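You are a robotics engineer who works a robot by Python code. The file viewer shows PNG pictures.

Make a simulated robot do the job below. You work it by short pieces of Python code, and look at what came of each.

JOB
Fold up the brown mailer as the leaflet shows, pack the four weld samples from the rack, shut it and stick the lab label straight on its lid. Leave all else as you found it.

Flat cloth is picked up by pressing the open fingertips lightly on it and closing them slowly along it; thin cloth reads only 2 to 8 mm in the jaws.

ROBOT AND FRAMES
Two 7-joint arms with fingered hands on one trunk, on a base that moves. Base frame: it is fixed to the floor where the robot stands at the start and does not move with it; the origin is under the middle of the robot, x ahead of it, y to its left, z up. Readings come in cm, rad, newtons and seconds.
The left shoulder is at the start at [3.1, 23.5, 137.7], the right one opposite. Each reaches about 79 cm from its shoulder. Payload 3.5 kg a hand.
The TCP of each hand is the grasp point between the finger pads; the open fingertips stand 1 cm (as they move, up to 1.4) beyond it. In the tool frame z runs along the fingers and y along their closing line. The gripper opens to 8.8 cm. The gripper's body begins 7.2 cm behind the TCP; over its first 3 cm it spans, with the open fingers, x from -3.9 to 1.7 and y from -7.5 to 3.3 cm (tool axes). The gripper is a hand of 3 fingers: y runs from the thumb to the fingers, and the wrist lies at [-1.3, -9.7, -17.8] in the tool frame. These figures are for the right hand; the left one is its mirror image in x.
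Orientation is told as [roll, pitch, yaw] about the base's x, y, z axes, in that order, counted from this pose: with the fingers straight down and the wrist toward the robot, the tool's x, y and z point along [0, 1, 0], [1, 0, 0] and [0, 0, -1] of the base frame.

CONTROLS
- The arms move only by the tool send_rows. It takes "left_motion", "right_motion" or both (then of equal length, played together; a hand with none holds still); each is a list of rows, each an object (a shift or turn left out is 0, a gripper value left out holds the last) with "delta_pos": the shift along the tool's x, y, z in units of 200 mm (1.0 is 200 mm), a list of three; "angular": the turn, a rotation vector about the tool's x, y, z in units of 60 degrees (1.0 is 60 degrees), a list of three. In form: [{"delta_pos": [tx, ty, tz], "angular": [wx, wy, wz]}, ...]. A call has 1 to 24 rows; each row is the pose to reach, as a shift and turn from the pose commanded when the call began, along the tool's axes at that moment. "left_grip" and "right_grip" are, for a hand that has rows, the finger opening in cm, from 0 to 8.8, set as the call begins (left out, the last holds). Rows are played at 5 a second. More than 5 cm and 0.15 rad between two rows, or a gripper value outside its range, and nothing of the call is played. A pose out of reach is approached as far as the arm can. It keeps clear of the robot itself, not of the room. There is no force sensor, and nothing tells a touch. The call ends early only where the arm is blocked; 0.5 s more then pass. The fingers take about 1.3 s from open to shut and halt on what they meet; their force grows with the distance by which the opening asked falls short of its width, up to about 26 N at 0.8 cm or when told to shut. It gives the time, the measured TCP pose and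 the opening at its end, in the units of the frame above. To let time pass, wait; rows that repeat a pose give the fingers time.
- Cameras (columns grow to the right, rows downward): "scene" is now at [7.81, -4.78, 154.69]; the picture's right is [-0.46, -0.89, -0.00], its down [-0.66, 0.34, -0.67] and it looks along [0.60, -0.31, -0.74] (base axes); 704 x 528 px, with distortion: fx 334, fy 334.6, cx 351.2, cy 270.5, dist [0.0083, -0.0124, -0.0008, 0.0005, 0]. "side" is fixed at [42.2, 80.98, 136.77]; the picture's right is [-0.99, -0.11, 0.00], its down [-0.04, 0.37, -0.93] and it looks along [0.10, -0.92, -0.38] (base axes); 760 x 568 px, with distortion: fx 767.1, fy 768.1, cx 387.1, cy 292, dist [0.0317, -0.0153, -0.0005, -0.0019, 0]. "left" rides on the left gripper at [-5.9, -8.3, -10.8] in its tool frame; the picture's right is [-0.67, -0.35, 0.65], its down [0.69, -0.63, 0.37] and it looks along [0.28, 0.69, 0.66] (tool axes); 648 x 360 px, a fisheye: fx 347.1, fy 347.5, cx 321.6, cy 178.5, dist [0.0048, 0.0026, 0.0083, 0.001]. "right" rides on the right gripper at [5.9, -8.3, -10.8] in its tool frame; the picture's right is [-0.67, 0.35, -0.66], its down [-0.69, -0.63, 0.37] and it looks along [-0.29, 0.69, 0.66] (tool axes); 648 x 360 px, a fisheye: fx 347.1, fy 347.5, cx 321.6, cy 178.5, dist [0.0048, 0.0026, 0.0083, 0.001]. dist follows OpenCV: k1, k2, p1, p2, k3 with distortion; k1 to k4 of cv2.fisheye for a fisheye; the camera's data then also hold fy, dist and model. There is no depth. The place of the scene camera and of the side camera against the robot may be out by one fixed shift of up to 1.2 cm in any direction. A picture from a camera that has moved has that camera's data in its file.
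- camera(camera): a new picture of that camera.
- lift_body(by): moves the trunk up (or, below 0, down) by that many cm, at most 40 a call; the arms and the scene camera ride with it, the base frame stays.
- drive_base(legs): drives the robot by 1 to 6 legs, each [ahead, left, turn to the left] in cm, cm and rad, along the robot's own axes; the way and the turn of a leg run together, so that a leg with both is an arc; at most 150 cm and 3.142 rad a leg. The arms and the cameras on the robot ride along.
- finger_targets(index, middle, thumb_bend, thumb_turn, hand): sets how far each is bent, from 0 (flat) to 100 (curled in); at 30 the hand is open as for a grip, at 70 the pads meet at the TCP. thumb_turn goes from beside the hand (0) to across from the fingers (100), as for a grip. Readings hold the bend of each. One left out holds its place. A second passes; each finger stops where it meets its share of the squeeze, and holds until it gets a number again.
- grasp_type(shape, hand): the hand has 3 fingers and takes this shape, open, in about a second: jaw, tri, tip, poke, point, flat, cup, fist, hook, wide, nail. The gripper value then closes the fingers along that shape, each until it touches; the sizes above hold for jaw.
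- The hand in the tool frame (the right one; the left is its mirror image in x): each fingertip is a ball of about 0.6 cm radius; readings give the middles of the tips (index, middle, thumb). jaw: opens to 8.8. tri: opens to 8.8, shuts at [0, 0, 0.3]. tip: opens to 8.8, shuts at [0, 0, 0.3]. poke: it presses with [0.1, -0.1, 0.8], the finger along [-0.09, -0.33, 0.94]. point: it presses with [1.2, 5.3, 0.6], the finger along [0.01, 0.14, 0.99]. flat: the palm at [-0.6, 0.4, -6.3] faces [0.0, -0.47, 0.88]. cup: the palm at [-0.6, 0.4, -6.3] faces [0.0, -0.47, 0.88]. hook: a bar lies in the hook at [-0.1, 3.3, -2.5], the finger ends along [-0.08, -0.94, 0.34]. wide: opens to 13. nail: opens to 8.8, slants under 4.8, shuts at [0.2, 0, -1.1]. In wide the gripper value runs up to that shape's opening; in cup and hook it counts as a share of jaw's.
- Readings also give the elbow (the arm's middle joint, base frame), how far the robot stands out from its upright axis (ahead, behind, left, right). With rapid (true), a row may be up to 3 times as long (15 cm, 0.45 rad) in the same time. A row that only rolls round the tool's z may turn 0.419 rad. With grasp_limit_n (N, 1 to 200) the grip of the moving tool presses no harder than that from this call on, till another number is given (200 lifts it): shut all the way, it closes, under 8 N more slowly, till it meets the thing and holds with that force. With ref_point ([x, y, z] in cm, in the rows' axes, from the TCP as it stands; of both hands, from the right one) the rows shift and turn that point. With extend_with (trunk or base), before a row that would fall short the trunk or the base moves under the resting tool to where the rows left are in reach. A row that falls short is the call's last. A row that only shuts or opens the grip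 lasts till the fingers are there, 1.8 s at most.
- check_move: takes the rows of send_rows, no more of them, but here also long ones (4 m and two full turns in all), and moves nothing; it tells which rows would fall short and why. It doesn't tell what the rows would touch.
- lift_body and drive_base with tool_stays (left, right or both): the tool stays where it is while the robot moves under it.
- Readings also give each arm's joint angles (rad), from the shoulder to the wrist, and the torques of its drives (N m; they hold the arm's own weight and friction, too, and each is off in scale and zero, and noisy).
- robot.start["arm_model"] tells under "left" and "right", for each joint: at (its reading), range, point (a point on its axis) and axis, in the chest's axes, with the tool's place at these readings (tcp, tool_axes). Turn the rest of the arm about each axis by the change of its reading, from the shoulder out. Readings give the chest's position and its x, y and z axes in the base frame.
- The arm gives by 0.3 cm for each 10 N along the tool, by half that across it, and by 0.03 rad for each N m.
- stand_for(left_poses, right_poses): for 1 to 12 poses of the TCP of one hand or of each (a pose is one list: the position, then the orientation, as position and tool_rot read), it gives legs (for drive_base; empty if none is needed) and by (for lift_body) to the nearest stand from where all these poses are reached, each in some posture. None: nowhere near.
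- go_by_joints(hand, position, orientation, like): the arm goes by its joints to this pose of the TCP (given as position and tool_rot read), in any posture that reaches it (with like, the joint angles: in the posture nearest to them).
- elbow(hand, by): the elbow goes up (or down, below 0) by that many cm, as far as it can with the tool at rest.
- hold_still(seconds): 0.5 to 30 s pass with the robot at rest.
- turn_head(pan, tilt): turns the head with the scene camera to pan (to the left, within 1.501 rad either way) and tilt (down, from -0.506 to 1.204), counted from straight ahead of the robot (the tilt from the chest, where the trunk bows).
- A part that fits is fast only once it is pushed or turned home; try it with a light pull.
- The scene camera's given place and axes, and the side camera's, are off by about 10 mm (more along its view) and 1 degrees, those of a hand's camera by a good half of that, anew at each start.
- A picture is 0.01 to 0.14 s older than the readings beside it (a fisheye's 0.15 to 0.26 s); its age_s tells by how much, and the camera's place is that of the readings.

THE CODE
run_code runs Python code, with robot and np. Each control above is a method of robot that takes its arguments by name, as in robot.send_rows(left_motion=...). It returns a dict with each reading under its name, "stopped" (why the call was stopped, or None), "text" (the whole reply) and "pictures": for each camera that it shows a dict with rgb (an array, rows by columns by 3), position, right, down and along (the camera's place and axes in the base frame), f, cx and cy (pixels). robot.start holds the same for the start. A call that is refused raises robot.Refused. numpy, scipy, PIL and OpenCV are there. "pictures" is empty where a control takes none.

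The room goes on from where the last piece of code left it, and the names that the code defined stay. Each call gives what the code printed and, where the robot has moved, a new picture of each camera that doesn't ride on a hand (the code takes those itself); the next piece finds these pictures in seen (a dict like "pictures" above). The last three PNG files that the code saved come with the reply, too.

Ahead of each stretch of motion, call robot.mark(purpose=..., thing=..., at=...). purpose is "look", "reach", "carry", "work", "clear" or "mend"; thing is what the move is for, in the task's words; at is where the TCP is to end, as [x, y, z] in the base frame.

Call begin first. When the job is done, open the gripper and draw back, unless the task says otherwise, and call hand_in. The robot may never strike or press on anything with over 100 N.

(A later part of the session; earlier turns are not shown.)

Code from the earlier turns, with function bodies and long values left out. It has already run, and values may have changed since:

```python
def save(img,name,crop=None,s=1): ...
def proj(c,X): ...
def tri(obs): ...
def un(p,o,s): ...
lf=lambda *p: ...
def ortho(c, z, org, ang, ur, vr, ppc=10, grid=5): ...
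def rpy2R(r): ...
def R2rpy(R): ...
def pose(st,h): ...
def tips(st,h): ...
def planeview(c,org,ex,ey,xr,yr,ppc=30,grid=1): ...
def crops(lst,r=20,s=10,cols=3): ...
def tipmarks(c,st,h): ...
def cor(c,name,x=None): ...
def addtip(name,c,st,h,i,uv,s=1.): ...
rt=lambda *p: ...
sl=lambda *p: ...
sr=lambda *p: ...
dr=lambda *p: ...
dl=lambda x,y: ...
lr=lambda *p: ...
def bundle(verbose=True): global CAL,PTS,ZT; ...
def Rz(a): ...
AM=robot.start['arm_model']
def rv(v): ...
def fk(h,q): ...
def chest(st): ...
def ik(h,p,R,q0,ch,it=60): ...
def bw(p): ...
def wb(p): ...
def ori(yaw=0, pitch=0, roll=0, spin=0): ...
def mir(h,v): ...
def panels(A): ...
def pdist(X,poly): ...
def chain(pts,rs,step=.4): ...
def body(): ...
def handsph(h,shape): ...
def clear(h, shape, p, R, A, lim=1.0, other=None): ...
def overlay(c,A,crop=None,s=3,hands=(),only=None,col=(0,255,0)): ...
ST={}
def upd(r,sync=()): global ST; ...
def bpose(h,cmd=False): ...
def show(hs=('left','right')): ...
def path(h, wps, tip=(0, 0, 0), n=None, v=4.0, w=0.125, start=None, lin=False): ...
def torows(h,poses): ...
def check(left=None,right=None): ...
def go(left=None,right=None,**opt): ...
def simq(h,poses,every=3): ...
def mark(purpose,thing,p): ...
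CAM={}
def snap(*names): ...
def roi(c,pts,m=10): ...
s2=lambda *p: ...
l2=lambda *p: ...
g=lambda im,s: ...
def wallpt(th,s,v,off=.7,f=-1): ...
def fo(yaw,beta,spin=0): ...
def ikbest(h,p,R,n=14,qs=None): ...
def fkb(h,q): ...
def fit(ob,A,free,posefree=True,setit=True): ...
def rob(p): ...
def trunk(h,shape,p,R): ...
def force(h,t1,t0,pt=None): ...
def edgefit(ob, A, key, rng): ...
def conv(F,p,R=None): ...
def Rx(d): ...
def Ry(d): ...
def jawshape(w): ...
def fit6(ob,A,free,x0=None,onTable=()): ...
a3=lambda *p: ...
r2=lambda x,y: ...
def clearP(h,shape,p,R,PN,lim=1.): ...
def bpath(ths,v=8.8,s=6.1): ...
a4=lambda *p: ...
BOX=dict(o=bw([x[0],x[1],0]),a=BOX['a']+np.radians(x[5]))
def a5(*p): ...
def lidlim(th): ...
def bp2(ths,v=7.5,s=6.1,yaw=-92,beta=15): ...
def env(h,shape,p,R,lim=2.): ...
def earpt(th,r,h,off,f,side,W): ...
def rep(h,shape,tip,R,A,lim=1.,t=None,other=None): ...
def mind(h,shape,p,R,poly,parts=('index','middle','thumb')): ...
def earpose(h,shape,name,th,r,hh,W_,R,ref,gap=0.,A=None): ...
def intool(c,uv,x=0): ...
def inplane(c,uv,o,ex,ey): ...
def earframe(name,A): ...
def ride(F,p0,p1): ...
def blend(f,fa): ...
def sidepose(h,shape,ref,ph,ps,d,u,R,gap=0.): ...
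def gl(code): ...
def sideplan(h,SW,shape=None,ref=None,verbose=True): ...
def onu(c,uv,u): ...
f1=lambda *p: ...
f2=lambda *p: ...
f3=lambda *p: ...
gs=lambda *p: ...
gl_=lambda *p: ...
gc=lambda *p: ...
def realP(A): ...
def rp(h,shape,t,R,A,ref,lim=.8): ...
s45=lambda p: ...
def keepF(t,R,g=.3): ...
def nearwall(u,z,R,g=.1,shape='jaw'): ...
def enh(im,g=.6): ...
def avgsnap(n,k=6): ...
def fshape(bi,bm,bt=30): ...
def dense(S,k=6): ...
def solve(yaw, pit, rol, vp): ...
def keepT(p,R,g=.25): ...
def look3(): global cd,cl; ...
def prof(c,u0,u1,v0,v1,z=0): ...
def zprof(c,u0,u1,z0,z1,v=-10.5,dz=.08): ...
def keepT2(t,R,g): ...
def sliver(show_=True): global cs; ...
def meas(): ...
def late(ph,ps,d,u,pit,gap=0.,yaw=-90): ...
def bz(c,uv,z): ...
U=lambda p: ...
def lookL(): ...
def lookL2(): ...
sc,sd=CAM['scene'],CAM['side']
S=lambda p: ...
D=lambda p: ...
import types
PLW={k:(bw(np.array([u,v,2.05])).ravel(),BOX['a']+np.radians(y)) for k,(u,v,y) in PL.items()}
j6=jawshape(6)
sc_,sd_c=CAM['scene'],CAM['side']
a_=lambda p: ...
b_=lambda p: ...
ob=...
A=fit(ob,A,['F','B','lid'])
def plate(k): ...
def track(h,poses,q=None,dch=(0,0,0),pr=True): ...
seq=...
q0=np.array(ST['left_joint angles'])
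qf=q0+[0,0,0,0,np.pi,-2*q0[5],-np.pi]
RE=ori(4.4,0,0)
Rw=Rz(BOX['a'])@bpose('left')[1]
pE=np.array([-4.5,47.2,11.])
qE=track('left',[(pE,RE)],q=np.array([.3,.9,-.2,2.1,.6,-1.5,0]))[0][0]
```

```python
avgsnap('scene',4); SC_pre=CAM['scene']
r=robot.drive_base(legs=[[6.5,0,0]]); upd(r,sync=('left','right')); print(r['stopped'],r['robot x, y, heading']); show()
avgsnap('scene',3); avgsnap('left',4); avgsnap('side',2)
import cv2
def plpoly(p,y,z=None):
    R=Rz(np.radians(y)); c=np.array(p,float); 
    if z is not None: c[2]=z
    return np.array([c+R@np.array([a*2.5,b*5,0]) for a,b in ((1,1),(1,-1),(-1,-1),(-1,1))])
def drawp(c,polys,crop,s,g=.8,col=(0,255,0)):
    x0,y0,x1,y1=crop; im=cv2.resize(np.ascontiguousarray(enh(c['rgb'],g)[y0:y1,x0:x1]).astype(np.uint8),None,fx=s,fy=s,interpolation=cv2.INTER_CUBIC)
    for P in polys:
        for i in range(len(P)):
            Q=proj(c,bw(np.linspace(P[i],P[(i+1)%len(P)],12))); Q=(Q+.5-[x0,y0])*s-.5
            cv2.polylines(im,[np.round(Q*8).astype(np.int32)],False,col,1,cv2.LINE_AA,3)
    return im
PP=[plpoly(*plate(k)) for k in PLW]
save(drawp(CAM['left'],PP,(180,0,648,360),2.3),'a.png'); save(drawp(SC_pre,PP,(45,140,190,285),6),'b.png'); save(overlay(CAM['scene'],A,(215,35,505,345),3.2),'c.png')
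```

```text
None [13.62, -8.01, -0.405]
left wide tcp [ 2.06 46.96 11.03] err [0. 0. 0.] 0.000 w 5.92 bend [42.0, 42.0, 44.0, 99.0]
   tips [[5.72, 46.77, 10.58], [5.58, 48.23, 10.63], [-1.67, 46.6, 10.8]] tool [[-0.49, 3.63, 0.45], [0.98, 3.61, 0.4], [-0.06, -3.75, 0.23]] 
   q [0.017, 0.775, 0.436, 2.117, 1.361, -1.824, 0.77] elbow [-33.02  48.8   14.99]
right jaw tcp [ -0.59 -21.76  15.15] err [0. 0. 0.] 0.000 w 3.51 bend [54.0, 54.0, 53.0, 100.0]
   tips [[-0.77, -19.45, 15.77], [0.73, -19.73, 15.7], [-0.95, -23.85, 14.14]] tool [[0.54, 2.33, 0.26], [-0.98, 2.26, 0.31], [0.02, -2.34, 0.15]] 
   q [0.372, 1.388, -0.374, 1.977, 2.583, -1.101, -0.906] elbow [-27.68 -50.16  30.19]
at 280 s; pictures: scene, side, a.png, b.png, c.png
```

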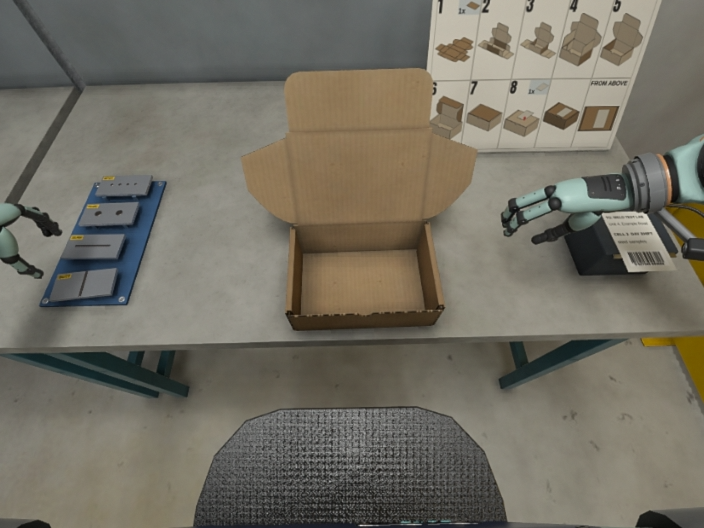

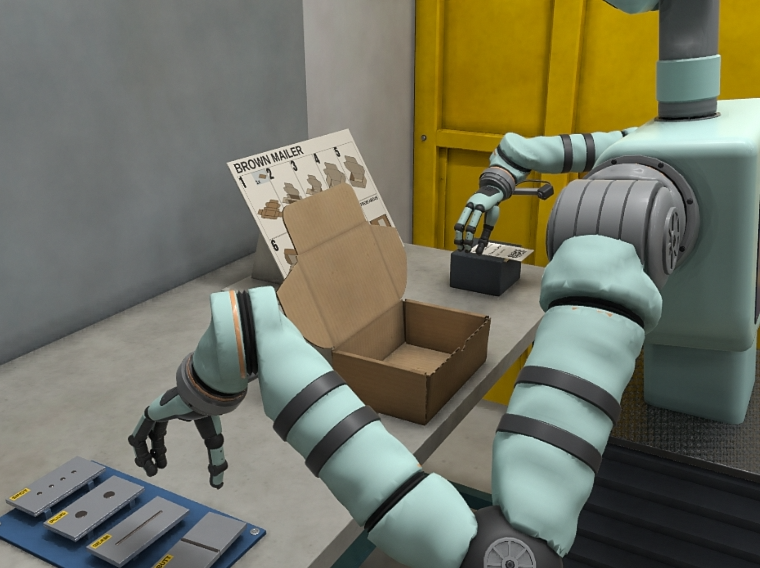

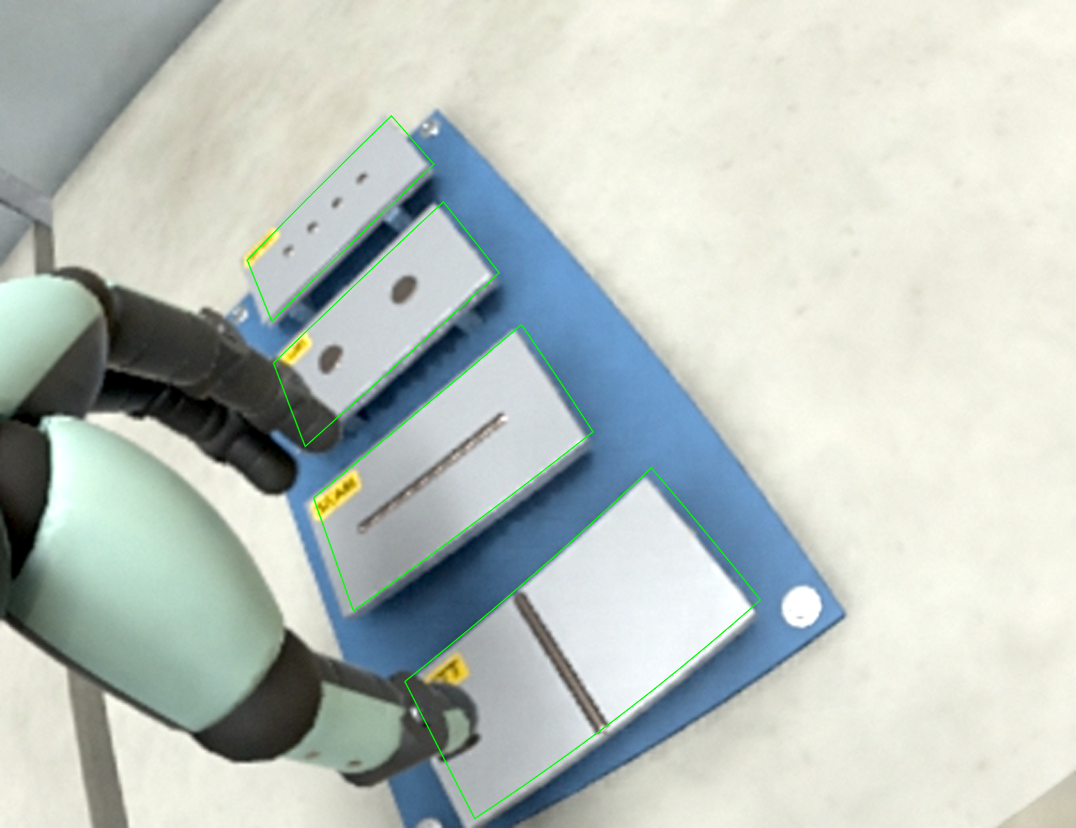

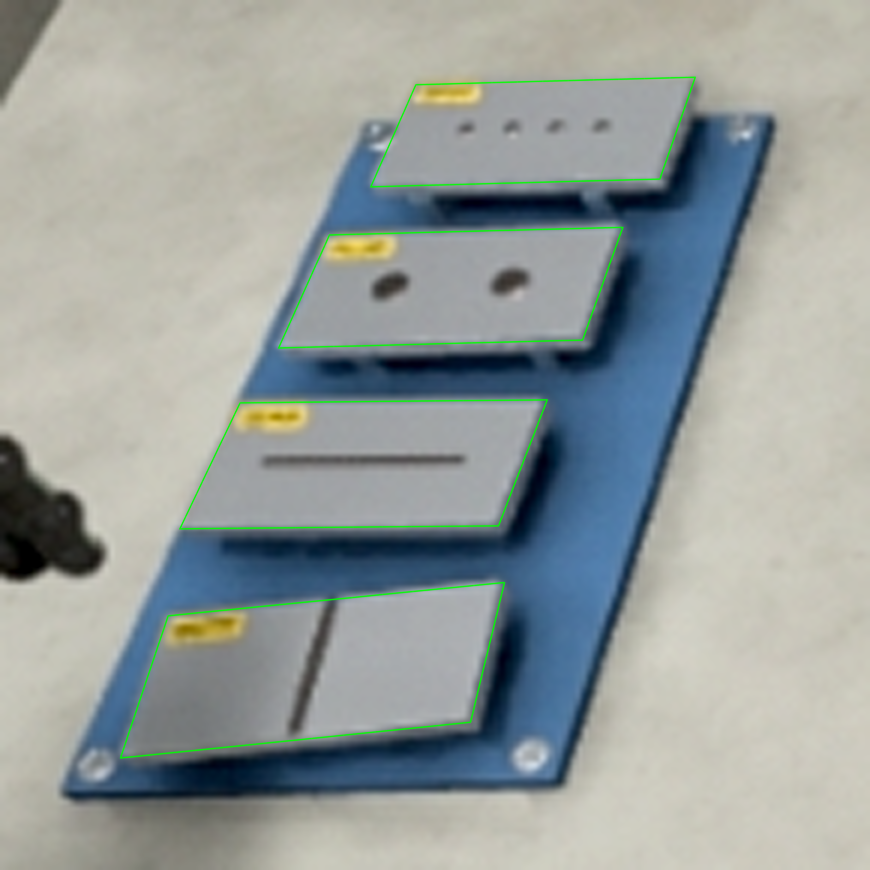

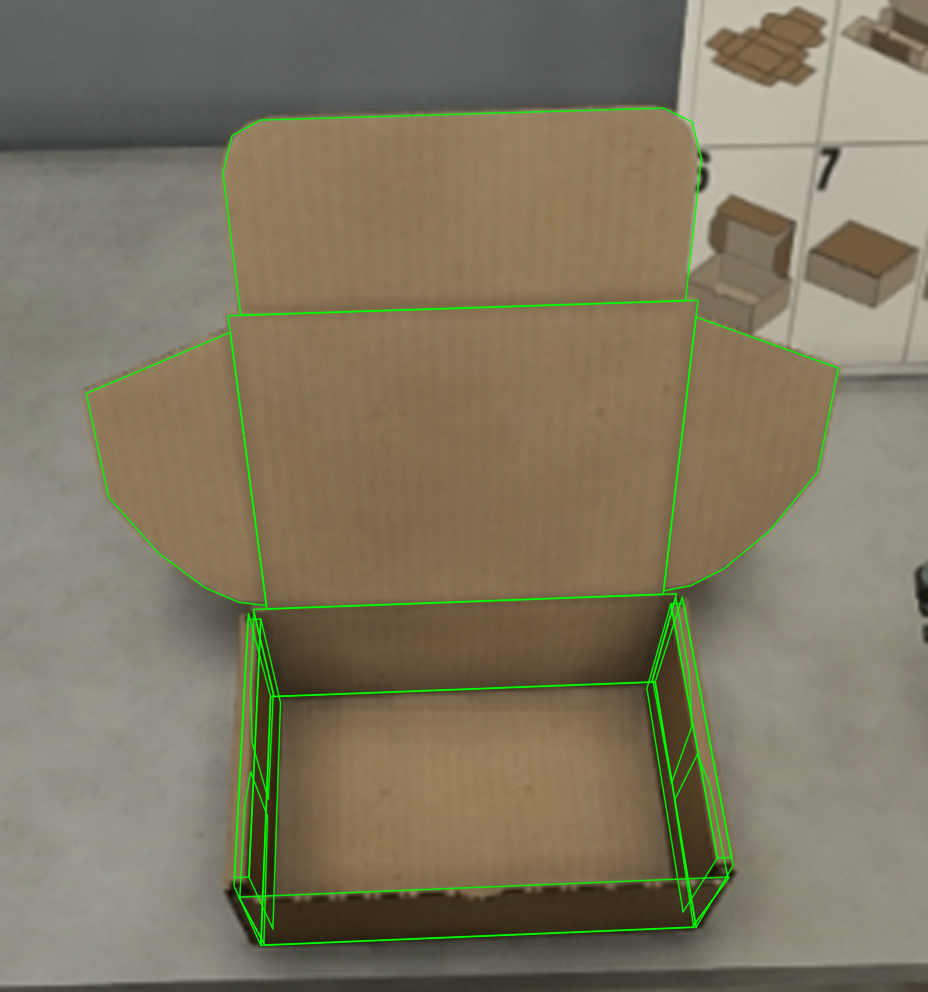

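```python
lc=CAM['left']; Lp=lambda p:un(p,(180,0),2.3); S7=lambda p:un(p,(45,140),7); D4=lambda p:un(p,(0,440),4)
for n,l,a,b in [('BUTT RF',(648,476),(581,675),(840,288)),('BUTT RN',(754,611),(540,845),(987,334)),('SEAM RF',(518,328),(630,463),(632,224)),('SEAM RN',(590,436),(577,612),(757,279)),('SEAM LN',(350,613),(203,616),(479,497)),('SEAM LF',(309,500),(275,466),(346,428)),('PLUG RN',(494,275),(672,396),(578,189)),('PLUG RF',(439,205),None,(457,141)),('SPOT RN',(428,166),None,(422,110)),('SPOT RF',(388,118),None,(310,65))]:
    o=[(lc,Lp(l)),(sd,D4(b))]+([(sc,S7(a))] if a else []); t=tri(o); print(n,wb(t[0] if isinstance(t,tuple) else t).round(2),'left@2.05',bz(lc,Lp(l),2.05).round(2))
print([p.round(2).tolist() for p in PP[0]])
PN=realP(A); j5=jawshape(5)
for v,z in ((3.8,1.),(3.,1.),(2.6,1.),(-4.6,1.),(-5,1.)):
    print(v,clearP('left',j6,np.array([.3,v,z]),ori(-90,0,0),PN,1.6))
```

```text
BUTT RF [ 4.32 42.48  2.1 ] left@2.05 [[ 4.24 42.59  2.05]]
BUTT RN [-0.68 42.16  2.08] left@2.05 [[-0.74 42.27  2.05]]
SEAM RF [11.49 43.07  2.13] left@2.05 [[11.53 43.15  2.05]]
SEAM RN [ 6.58 43.24  2.03] left@2.05 [[ 6.5  43.3   2.05]]
SEAM LN [ 6.86 53.21  2.08] left@2.05 [[ 6.89 53.3   2.05]]
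SEAM LF [11.87 53.01  2.14] left@2.05 [[11.94 53.2   2.05]]
PLUG RN [14.01 42.6   2.13] left@2.05 [[14.11 42.69  2.05]]
PLUG RF [18.81 42.63  2.28] left@2.05 [[19.05 42.65  2.05]]
SPOT RN [21.06 41.93  2.28] left@2.05 [[21.42 41.94  2.05]]
SPOT RF [25.99 41.83  2.25] left@2.05 [[26.29 41.84  2.05]]
[[3.62, 52.34, 2.05], [4.4, 42.37, 2.05], [-0.58, 41.99, 2.05], [-1.36, 51.96, 2.05]]
3.8 ['index-base 0.2', 'middle-base 0.1', 'thumb-base 0.2']
3.0 ['index-base 0.2', 'middle-base 0.1', 'thumb-base 0.2']
2.6 ['index-base 0.2', 'middle-base 0.1', 'thumb-base 0.2']
-4.6 ['index-base 0.2', 'middle-base 0.1', 'middle-eBR 0.7', 'middle-oR 0.9', 'middle-iR 0.3', 'thumb-base 0.2']
-5 ['index-base 0.2', 'index-iR 1.3', 'middle-base 0.1', 'middle-eBR 0.3', 'middle-oR 0.5', 'middle-rR 1.5', 'middle-iR -0.1', 'thumb-base 0.2']
at 280 s; pictures: none, as the robot has not moved
```

```python
GP={'BUTT':(1.45,47.2,4.2),'SEAM':(9.22,48.05,-2.),'PLUG':(16.65,47.5,-.8),'SPOT':(23.9,46.75,-.7)}
u,v,y=GP['BUTT']; R=ori(y,0,0)
rowsL=path('left',[(np.array([u,v,4.2]),R,2.6),(np.array([u,v,2.02]),R,.9)])
print(len(rowsL)); mark('reach','weld sample BUTT',[u,v,2.02])
r=go(rowsL,None); show(('left',))
avgsnap('left',2); snap('side')
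save(drawp(CAM['left'],PP,(180,40,560,360),2.6),'a.png'); save(CAM['side']['rgb'],'b.png',(90,450,290,568),5)
```

```text
6
left wide tcp [ 1.29 47.26  1.89] err [-0.16  0.06 -0.13] 0.005 w 5.92 bend [42.0, 42.0, 44.0, 99.0]
   tips [[4.94, 47.03, 1.42], [4.82, 48.49, 1.47], [-2.45, 46.93, 1.68]] tool [[-0.49, 3.63, 0.45], [0.98, 3.61, 0.4], [-0.06, -3.75, 0.23]] 
   q [-0.056, 0.59, 0.375, 1.991, 1.11, -1.557, 0.482] elbow [-35.81  44.95  11.25]
at 281 s; pictures: scene, side, a.png, b.png
```

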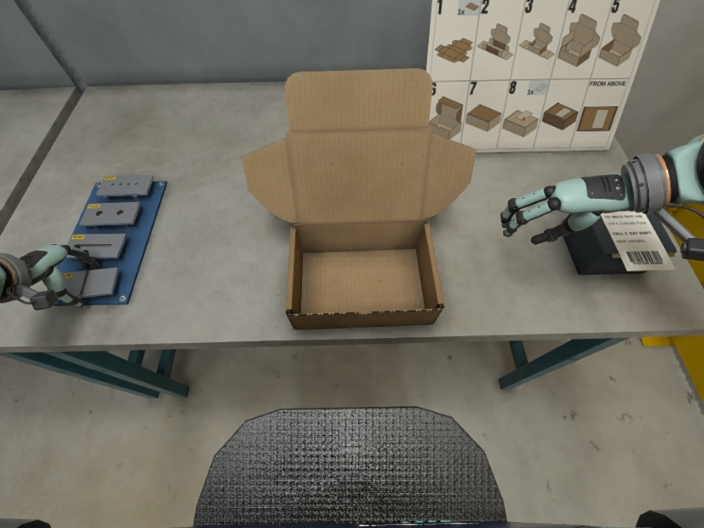

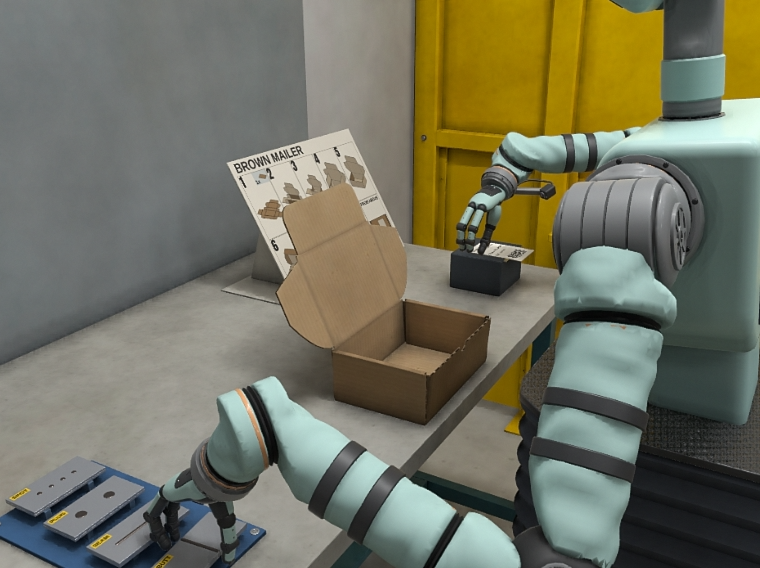

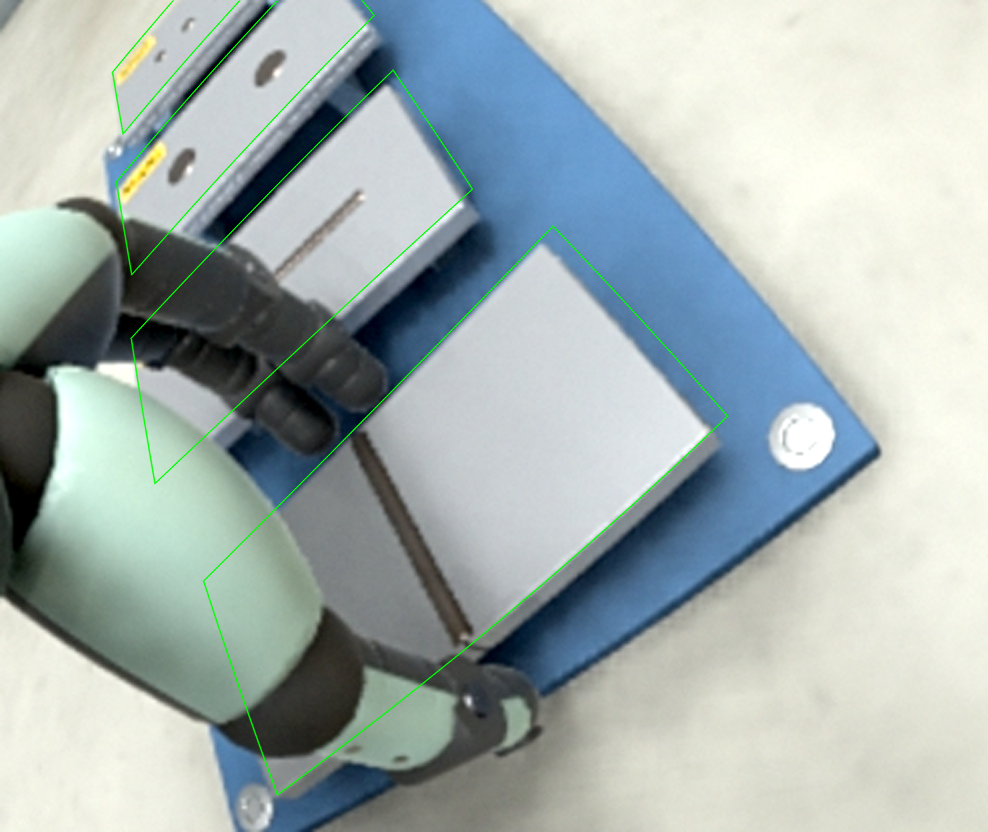

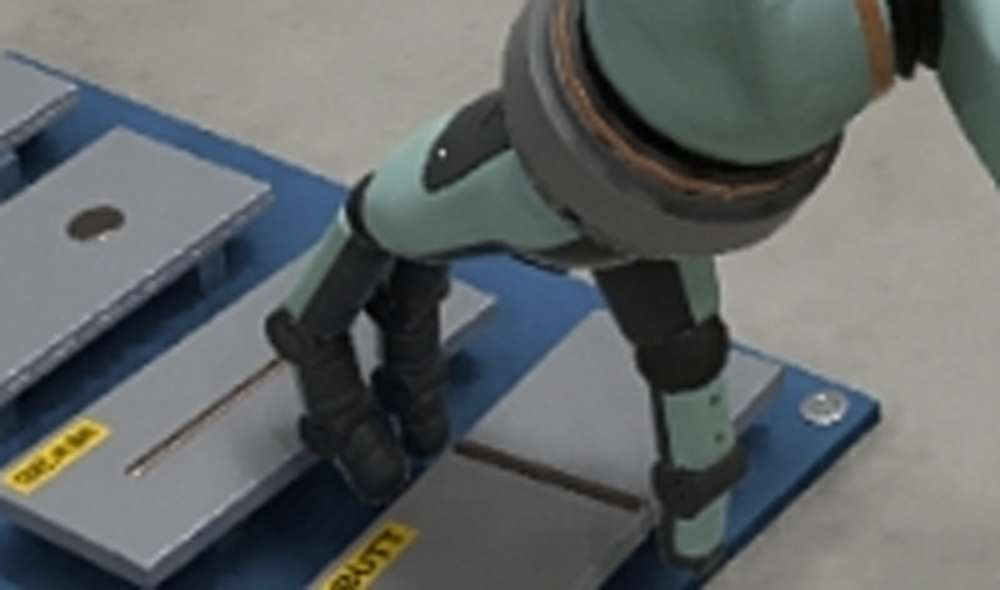

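```python
for i in range(4): r_=robot.camera(camera='left')
print(r_['pictures']['left'].get('age_s'))
avgsnap('left',3); avgsnap('side',2); lc=CAM['left']
im=drawp(lc,PP+[p-[0,0,.6] for p in PP[:1]],(180,40,560,360),2.6)
p,R=bpose('left'); T=np.array(ST['left_fingertips']); 
for t in T:
    Q=(proj(lc,bw(p+R@t))[0]+.5-[180,40])*2.6; cv2.circle(im,tuple(np.round(Q).astype(int)),4,(255,0,0),-1)
save(im,'a.png')
im=drawp(CAM['side'],PP,(90,450,290,568),5)
for t in T:
    Q=(proj(CAM['side'],bw(p+R@t))[0]+.5-[90,450])*5; cv2.circle(im,tuple(np.round(Q).astype(int)),4,(255,0,0),-1)
save(im,'b.png')
```

```text
0.21
at 281 s; pictures: a.png, b.png
```

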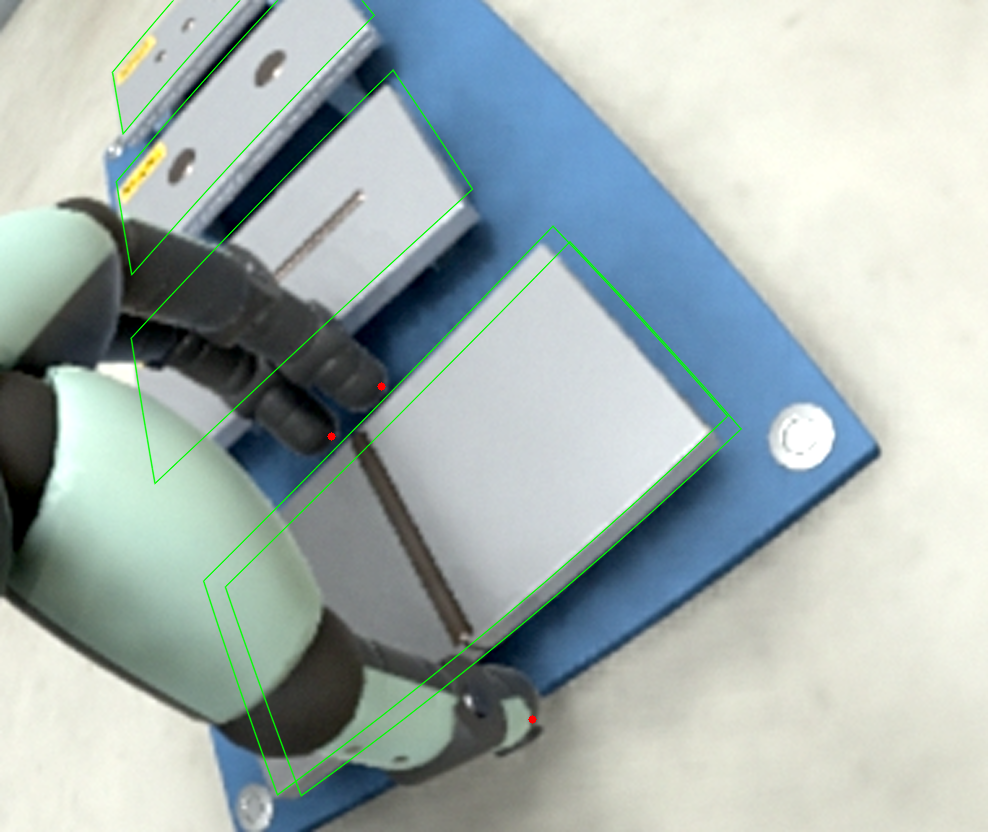

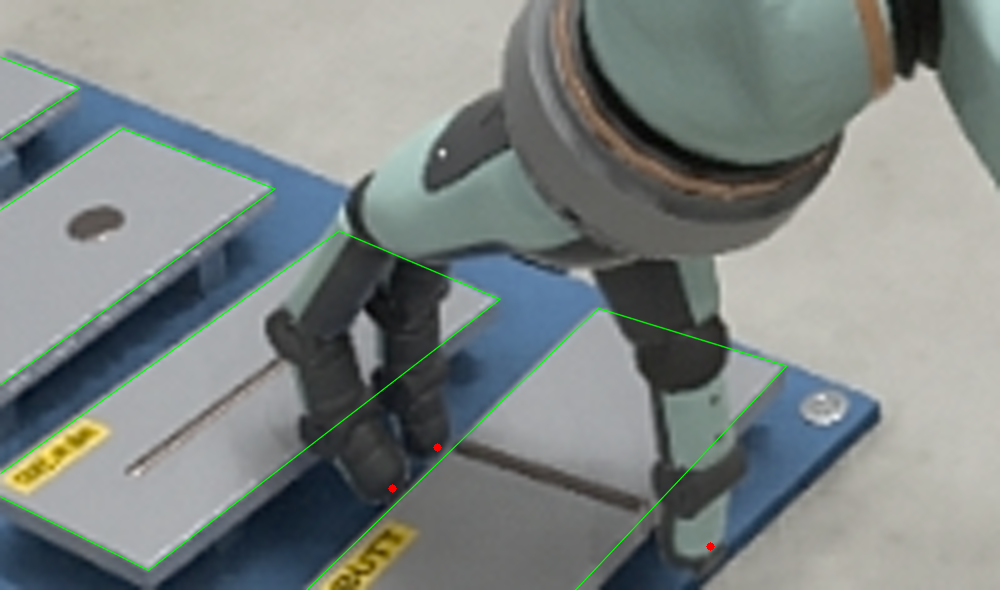

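```python
p,R=bpose('left',True)
r=go([(p,R)],None,left_grip=0,grasp_limit_n=18); show(('left',))
mark('carry','weld sample BUTT',[0.3,-3.3,1.1])
snap('left'); save(enh(CAM['left']['rgb'],.8),'a.png',(180,40,560,360),2.6); snap('side'); save(CAM['side']['rgb'],'b.png',(90,450,290,568),5)
def carryrows(p,R,dst):
    u,v,z=dst
    return path('left',[(p+[0,0,2.2],R,1.),(np.array([p[0]*.6+1,p[1]-6,9.]),ori(-14,0,0),3.6),(np.array([min(p[0]*.15,1.2)+.5,24,12.5]),ori(-52,0,0),4.6),(np.array([u,v+6.5,12.]),ori(-84,0,0),4.4),(np.array([u,v+.6,7.5]),ori(-90,0,0),3.2),(np.array([u,v,z+1.6]),ori(-90,0,0),2.6),(np.array([u,v,z]),ori(-90,0,0),.8)],w=.14)
def platechk(rows,PN):
    G=np.array([(a,b,z) for a in np.linspace(-5,5,11) for b in (-2.5,0,2.5) for z in (-.1,.6)]); o=[]
    for p,R in rows:
        X=p+G@R.T; d={n:pdist(X,P).min() for n,P in PN.items() if n!='base'}; n=min(d,key=d.get); o.append((p.round(1).tolist(),n,round(float(d[n]),1),clearP('left',j5,p,R,{k:v for k,v in PN.items() if k!='base'},1.5)))
    return o
rowsL=carryrows(p,R,(.3,-3.3,1.1)); print(len(rowsL))
for x in platechk(rowsL,PN): print(x)
```

```text
left wide tcp [ 1.27 47.26  1.89] err [-0.18  0.06 -0.13] 0.006 w 4.59 bend [51.0, 51.0, 48.0, 100.0]
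   tips [[3.99, 46.92, 1.53], [3.98, 48.32, 1.59], [-1.84, 47.06, 1.6]] tool [[-0.54, 2.69, 0.35], [0.86, 2.78, 0.29], [0.02, -3.12, 0.31]] 
   q [-0.056, 0.59, 0.375, 1.993, 1.11, -1.559, 0.482] elbow [-35.81  44.95  11.25]
21
([1.5, 47.2, 2.7], 'dL', 28.1, [])
([1.5, 47.2, 3.9], 'dL', 27.7, [])
([1.5, 46.3, 5.6], 'dL', 26.1, [])
([1.8, 43.2, 8.0], 'dL', 22.5, [])
([1.9, 40.0, 9.4], 'dL', 19.4, [])
([1.7, 36.8, 10.5], 'dL', 16.8, [])
([1.4, 33.3, 11.4], 'dL', 14.5, [])
([1.1, 29.7, 12.1], 'dL', 12.9, [])
([0.8, 25.9, 12.4], 'oL', 10.4, [])
([0.7, 22.1, 12.5], 'dL', 7.2, [])
([0.5, 17.8, 12.5], 'dL', 4.1, [])
([0.4, 13.4, 12.4], 'dL', 3.4, [])
([0.4, 9.1, 12.3], 'lid', 3.5, [])
([0.3, 5.2, 12.1], 'lid', 3.6, [])
([0.3, 2.0, 11.7], 'lid', 3.6, [])
([0.3, -1.0, 9.9], 'lid', 2.9, [])
([0.3, -2.7, 7.5], 'B', 2.5, [])
([0.3, -3.1, 4.8], 'B', 2.4, [])
([0.3, -3.3, 2.6], 'B', 2.3, [])
([0.3, -3.3, 1.6], 'B', 2.2, [])
([0.3, -3.3, 1.1], 'B', 2.2, [])
at 283 s; pictures: scene, side, a.png, b.png
```

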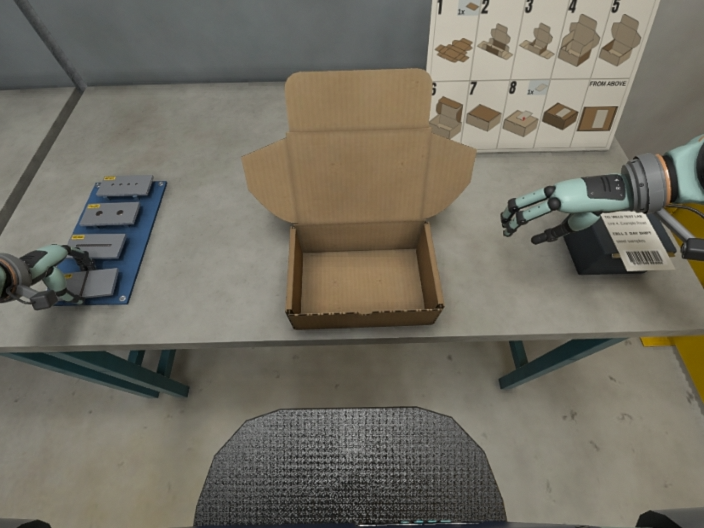

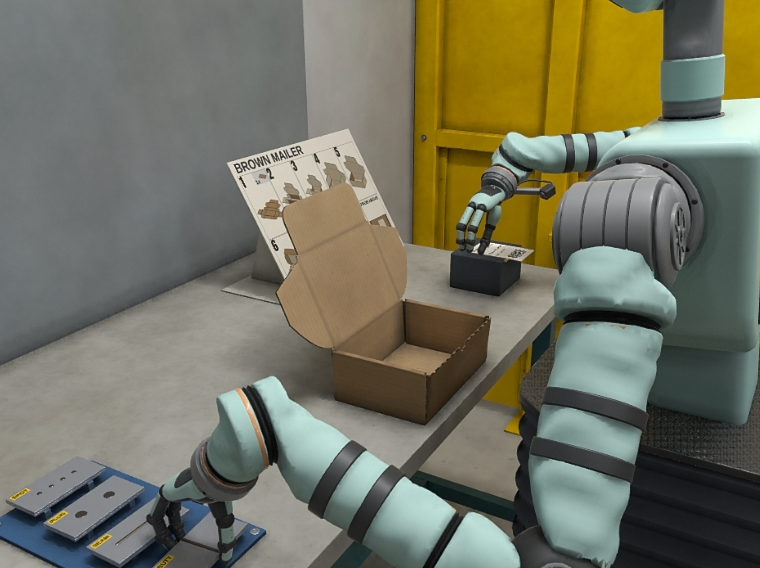

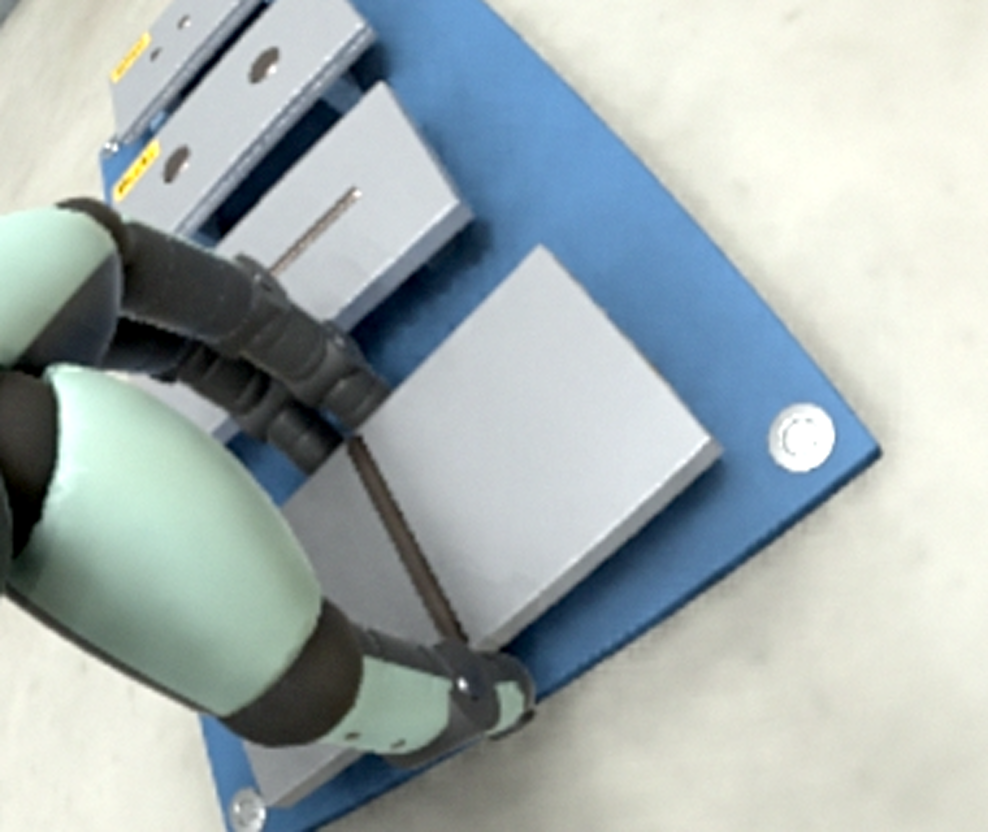

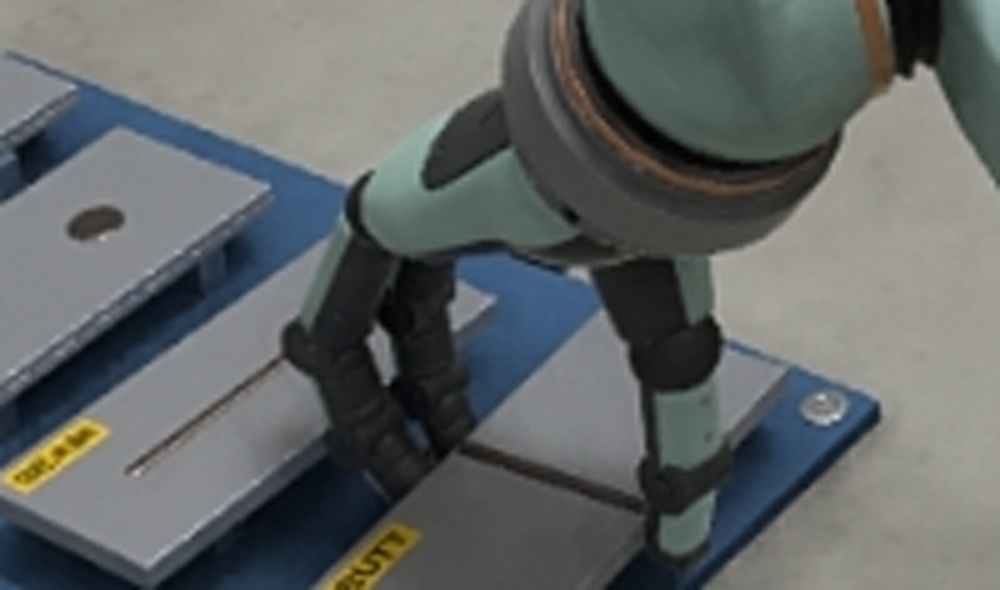

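```python
check(rowsL,None)
r=go(rowsL[:2],None); show(('left',))
snap('left','side'); save(enh(CAM['left']['rgb'],.8),'a.png',(180,40,560,360),2.6); save(CAM['side']['rgb'],'b.png',(90,430,290,568),5)
```

```text
check n=21: every row is in reach
left fingertips at the last pose, as now bent (base frame): [[46.6, -30.8, 81.1], [47.9, -31.4, 81.1], [49.2, -25.6, 81.1]]
left wide tcp [ 1.33 47.41  3.86] err [-0.12  0.21 -0.01] 0.006 w 4.13 bend [52.0, 52.0, 52.0, 100.0]
   tips [[3.96, 47.21, 3.48], [3.86, 48.6, 3.54], [-1.76, 47.09, 3.52]] tool [[-0.39, 2.61, 0.37], [1.0, 2.61, 0.31], [-0.1, -3.11, 0.36]] 
   q [-0.051, 0.627, 0.389, 2.03, 1.161, -1.614, 0.538] elbow [-35.4   45.64  11.95]
at 283 s; pictures: scene, side, a.png, b.png
```

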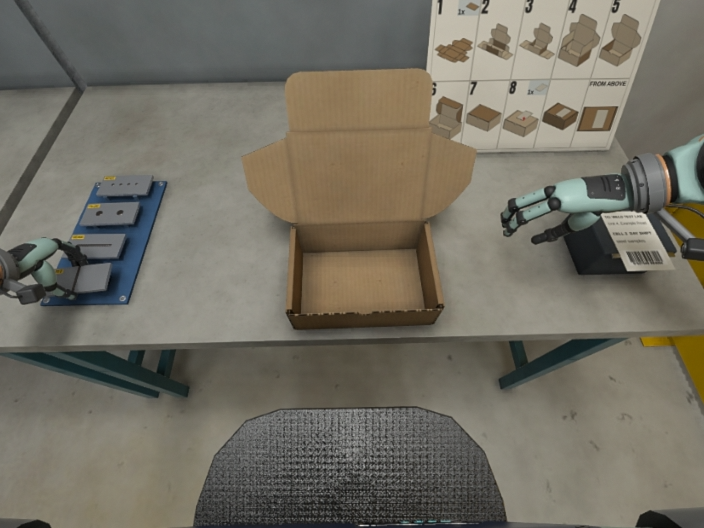

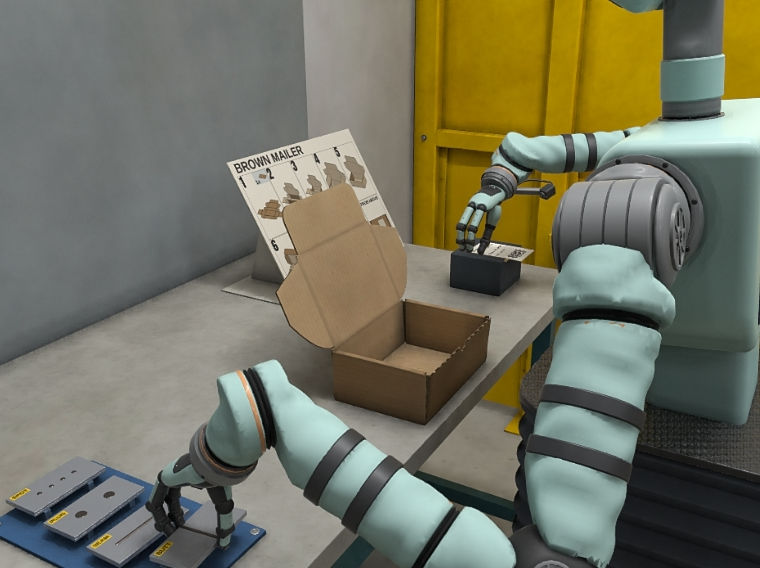

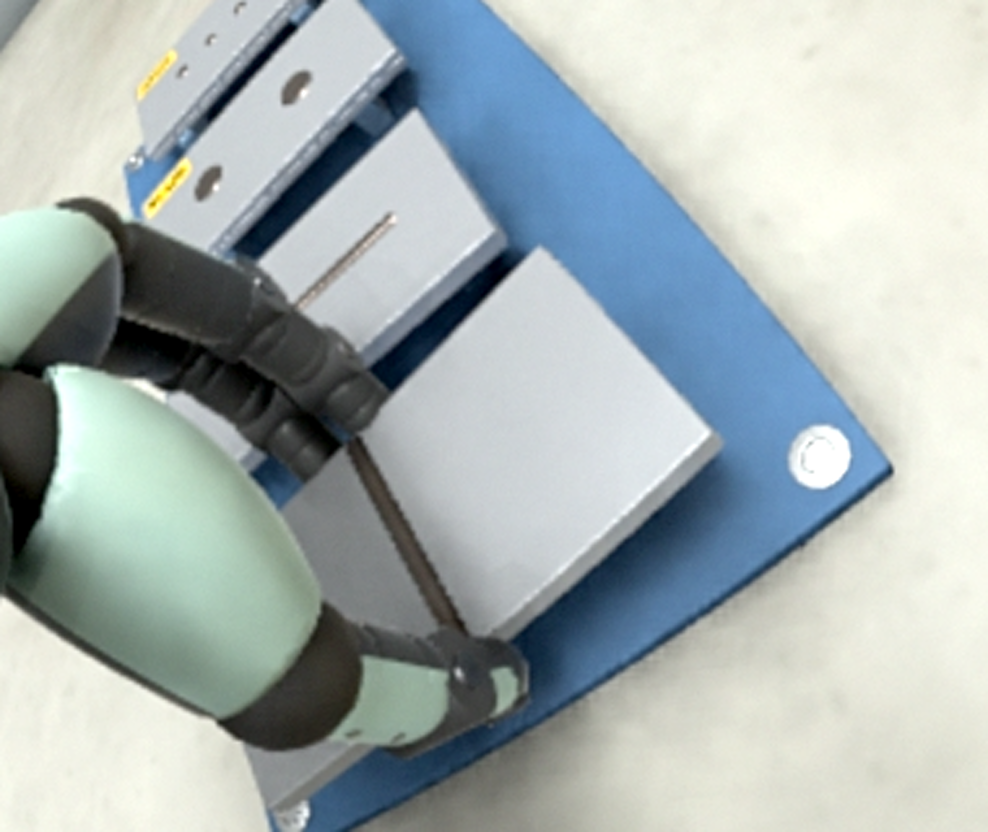

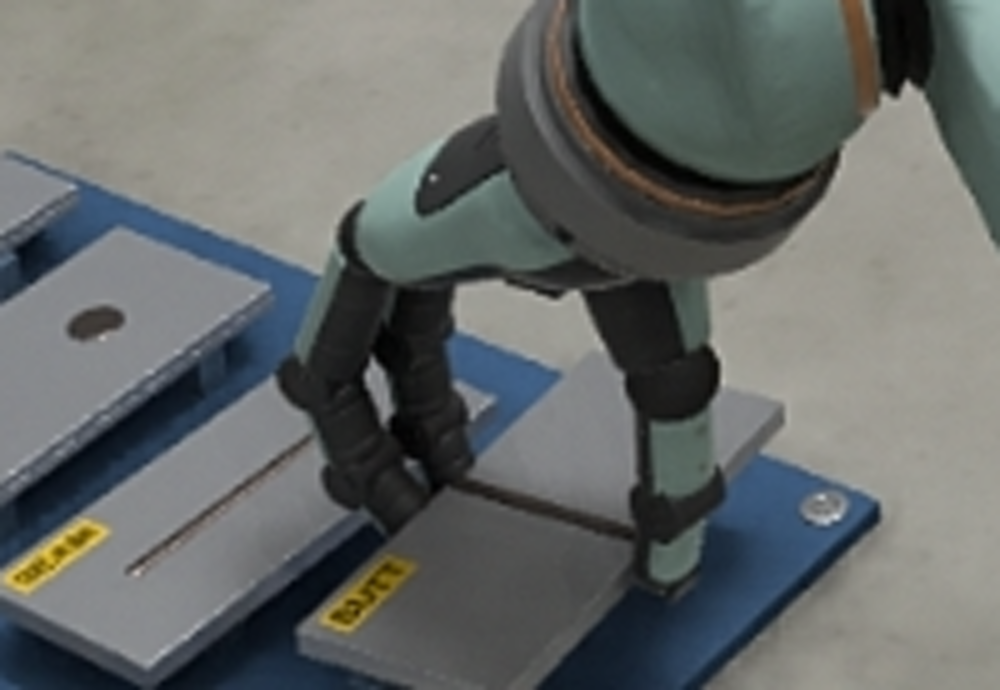

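```python
rows2=rowsL[2:-1]+[(np.array([.3,-3.3,1.15]),rowsL[-1][1]),(np.array([.3,-3.3,.95]),rowsL[-1][1])]
r=go(rows2,None); show(('left',))
snap('left','scene'); save(enh(CAM['left']['rgb'],.8),'a.png',(180,40,560,360),2.6); save(enh(CAM['scene']['rgb'],.8),'b.png',(260,190,460,340),5)
```

```text
left wide tcp [ 0.17 -3.19  0.89] err [-0.13  0.11 -0.06] 0.003 w 4.1 bend [53.0, 52.0, 50.0, 100.0]
   tips [[-0.28, -5.69, 0.6], [1.17, -5.8, 0.58], [0.32, -0.09, 0.59]] tool [[-0.45, 2.5, 0.28], [1.0, 2.61, 0.31], [0.14, -3.1, 0.31]] 
   q [0.668, 0.213, -0.686, 1.695, 1.381, -1.644, -0.07] elbow [-15.38  28.72  11.4 ]
at 288 s; pictures: scene, side, a.png, b.png
```

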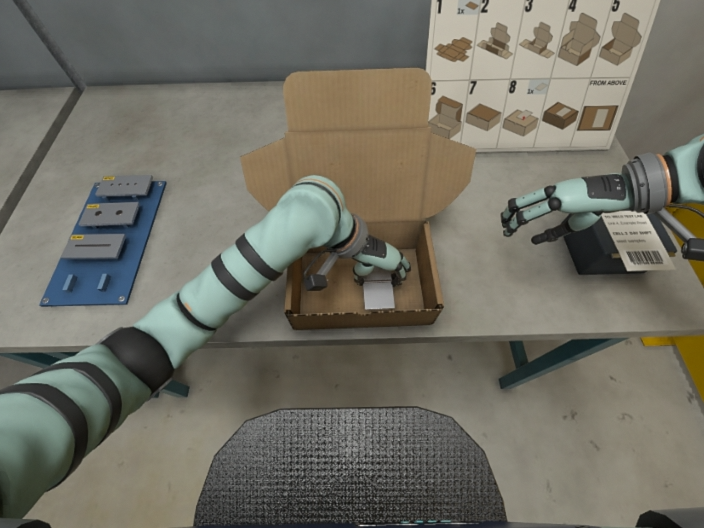

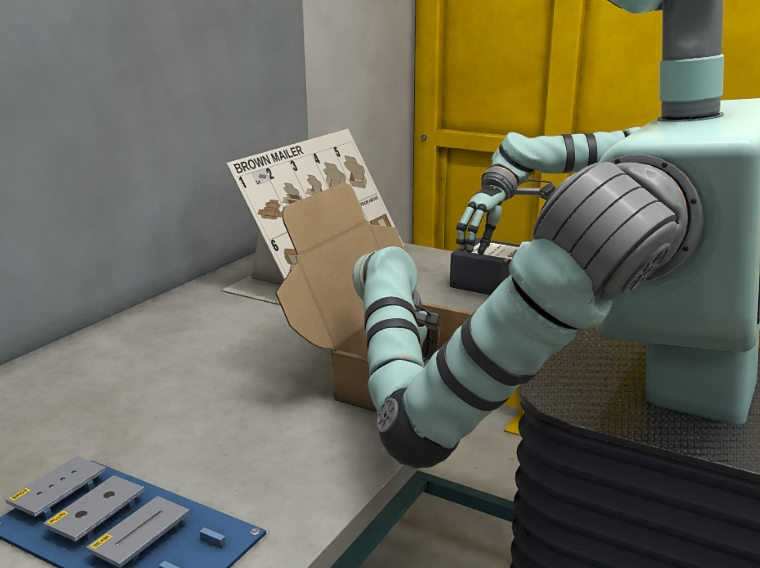

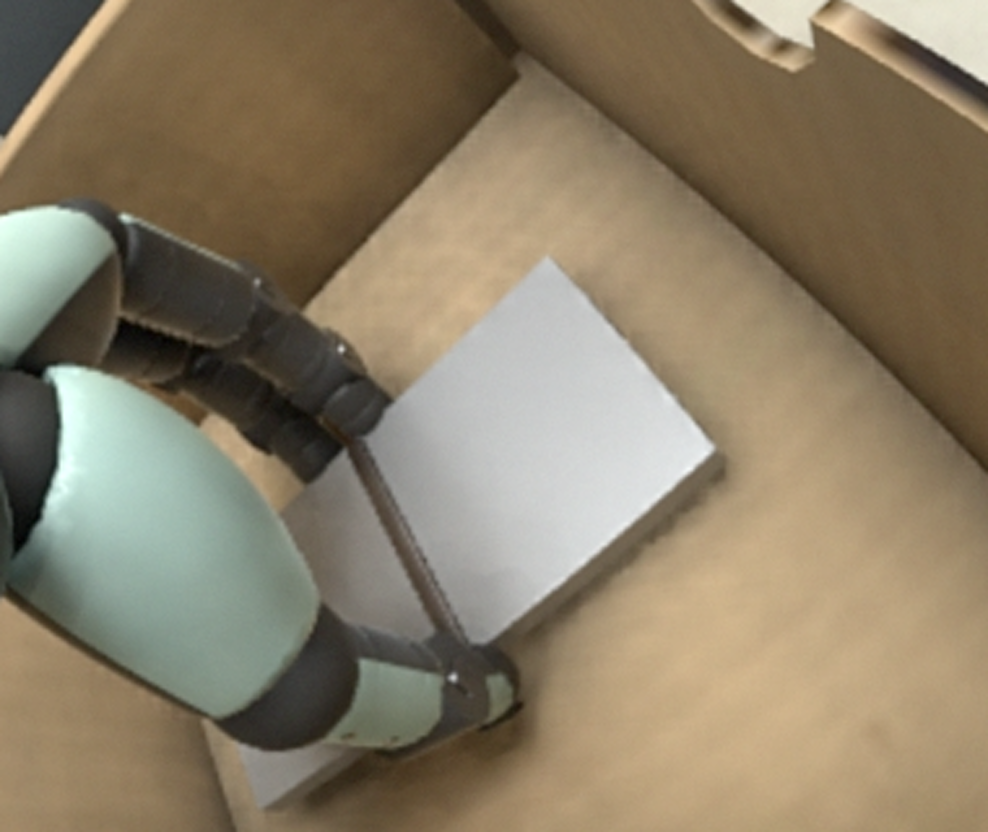

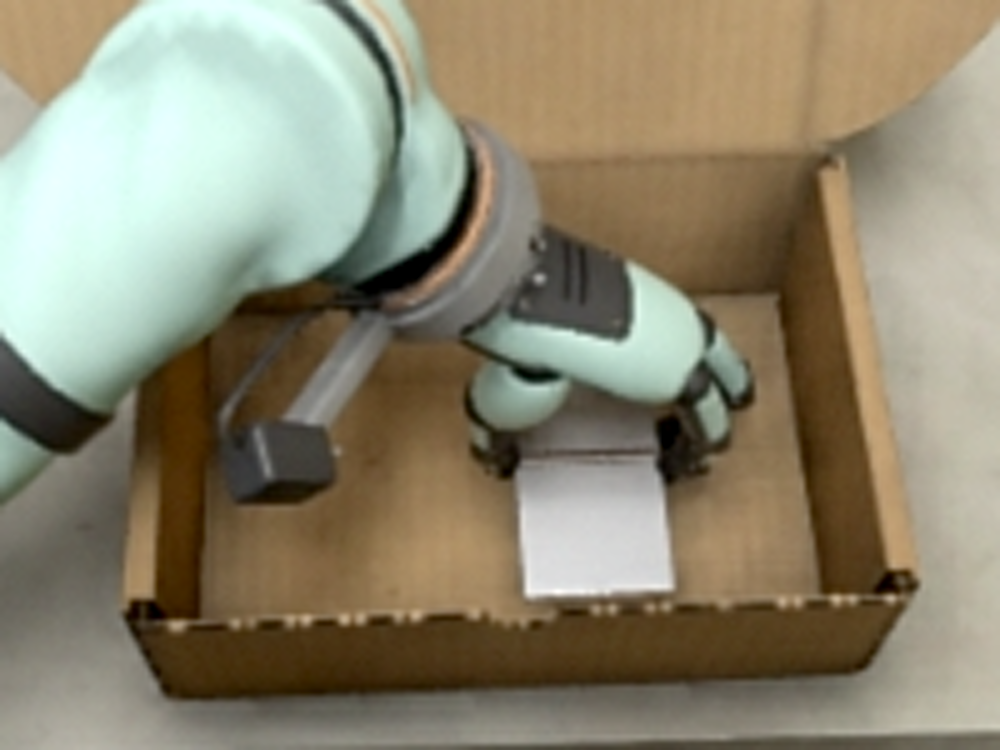

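```python
def backrows(key,dz=2.05):
    p,R=bpose('left',True); u,v,y=GP[key]; u+=.15; Rg=ori(y,0,0)
    return path('left',[(p+[0,0,1.1],R,.55),(np.array([p[0],p[1]+.6,7.5]),R,3.4),(np.array([p[0],p[1]+7,11.5]),ori(-82,0,0),4.4),(np.array([min(u*.15,1.5)+.3,23,12.]),ori(-52,0,0),4.7),(np.array([u*.72,v-7,9.]),ori(y*.3-12,0,0),4.7),(np.array([u,v,4.6]),Rg,3.4),(np.array([u,v,dz]),Rg,1.2)],w=.145)
rowsL=backrows('SEAM'); print(len(rowsL))
for p,R in rowsL: 
    o=clearP('left',j6,p,R,{k:v for k,v in PN.items() if k!='base'},1.5)
    print(p.round(1),o)
c=check(rowsL,None)
```

```text
20
[ 0.3 -3.3  1.2] []
[ 0.3 -3.3  2. ] []
[ 0.3 -3.1  4.9] []
[ 0.3 -2.3  8.3] []
[ 0.3  1.3 10.9] []
[ 0.3  5.3 11.6] []
[ 0.5  9.3 11.8] []
[ 0.8 13.5 11.9] []
[ 1.1 17.7 12. ] []
[ 1.6 21.8 12. ] []
[ 2.1 25.7 11.9] []
[ 3.  29.6 11.5] []
[ 4.2 33.5 10.9] []
[ 5.4 37.1 10.1] []
[ 6.6 40.5  9.2] []
[ 7.7 43.8  7.9] []
[ 8.9 47.   6. ] []
[ 9.4 48.   4.3] []
[ 9.4 48.   3.1] []
[ 9.4 48.   2. ] []
check n=20: every row is in reach
left fingertips at the last pose, as now bent (base frame): [[77.8, 14.3, 82.1], [78.4, 15.6, 82.1], [72.8, 17.1, 82.1]]
at 288 s; pictures: scene, side
```

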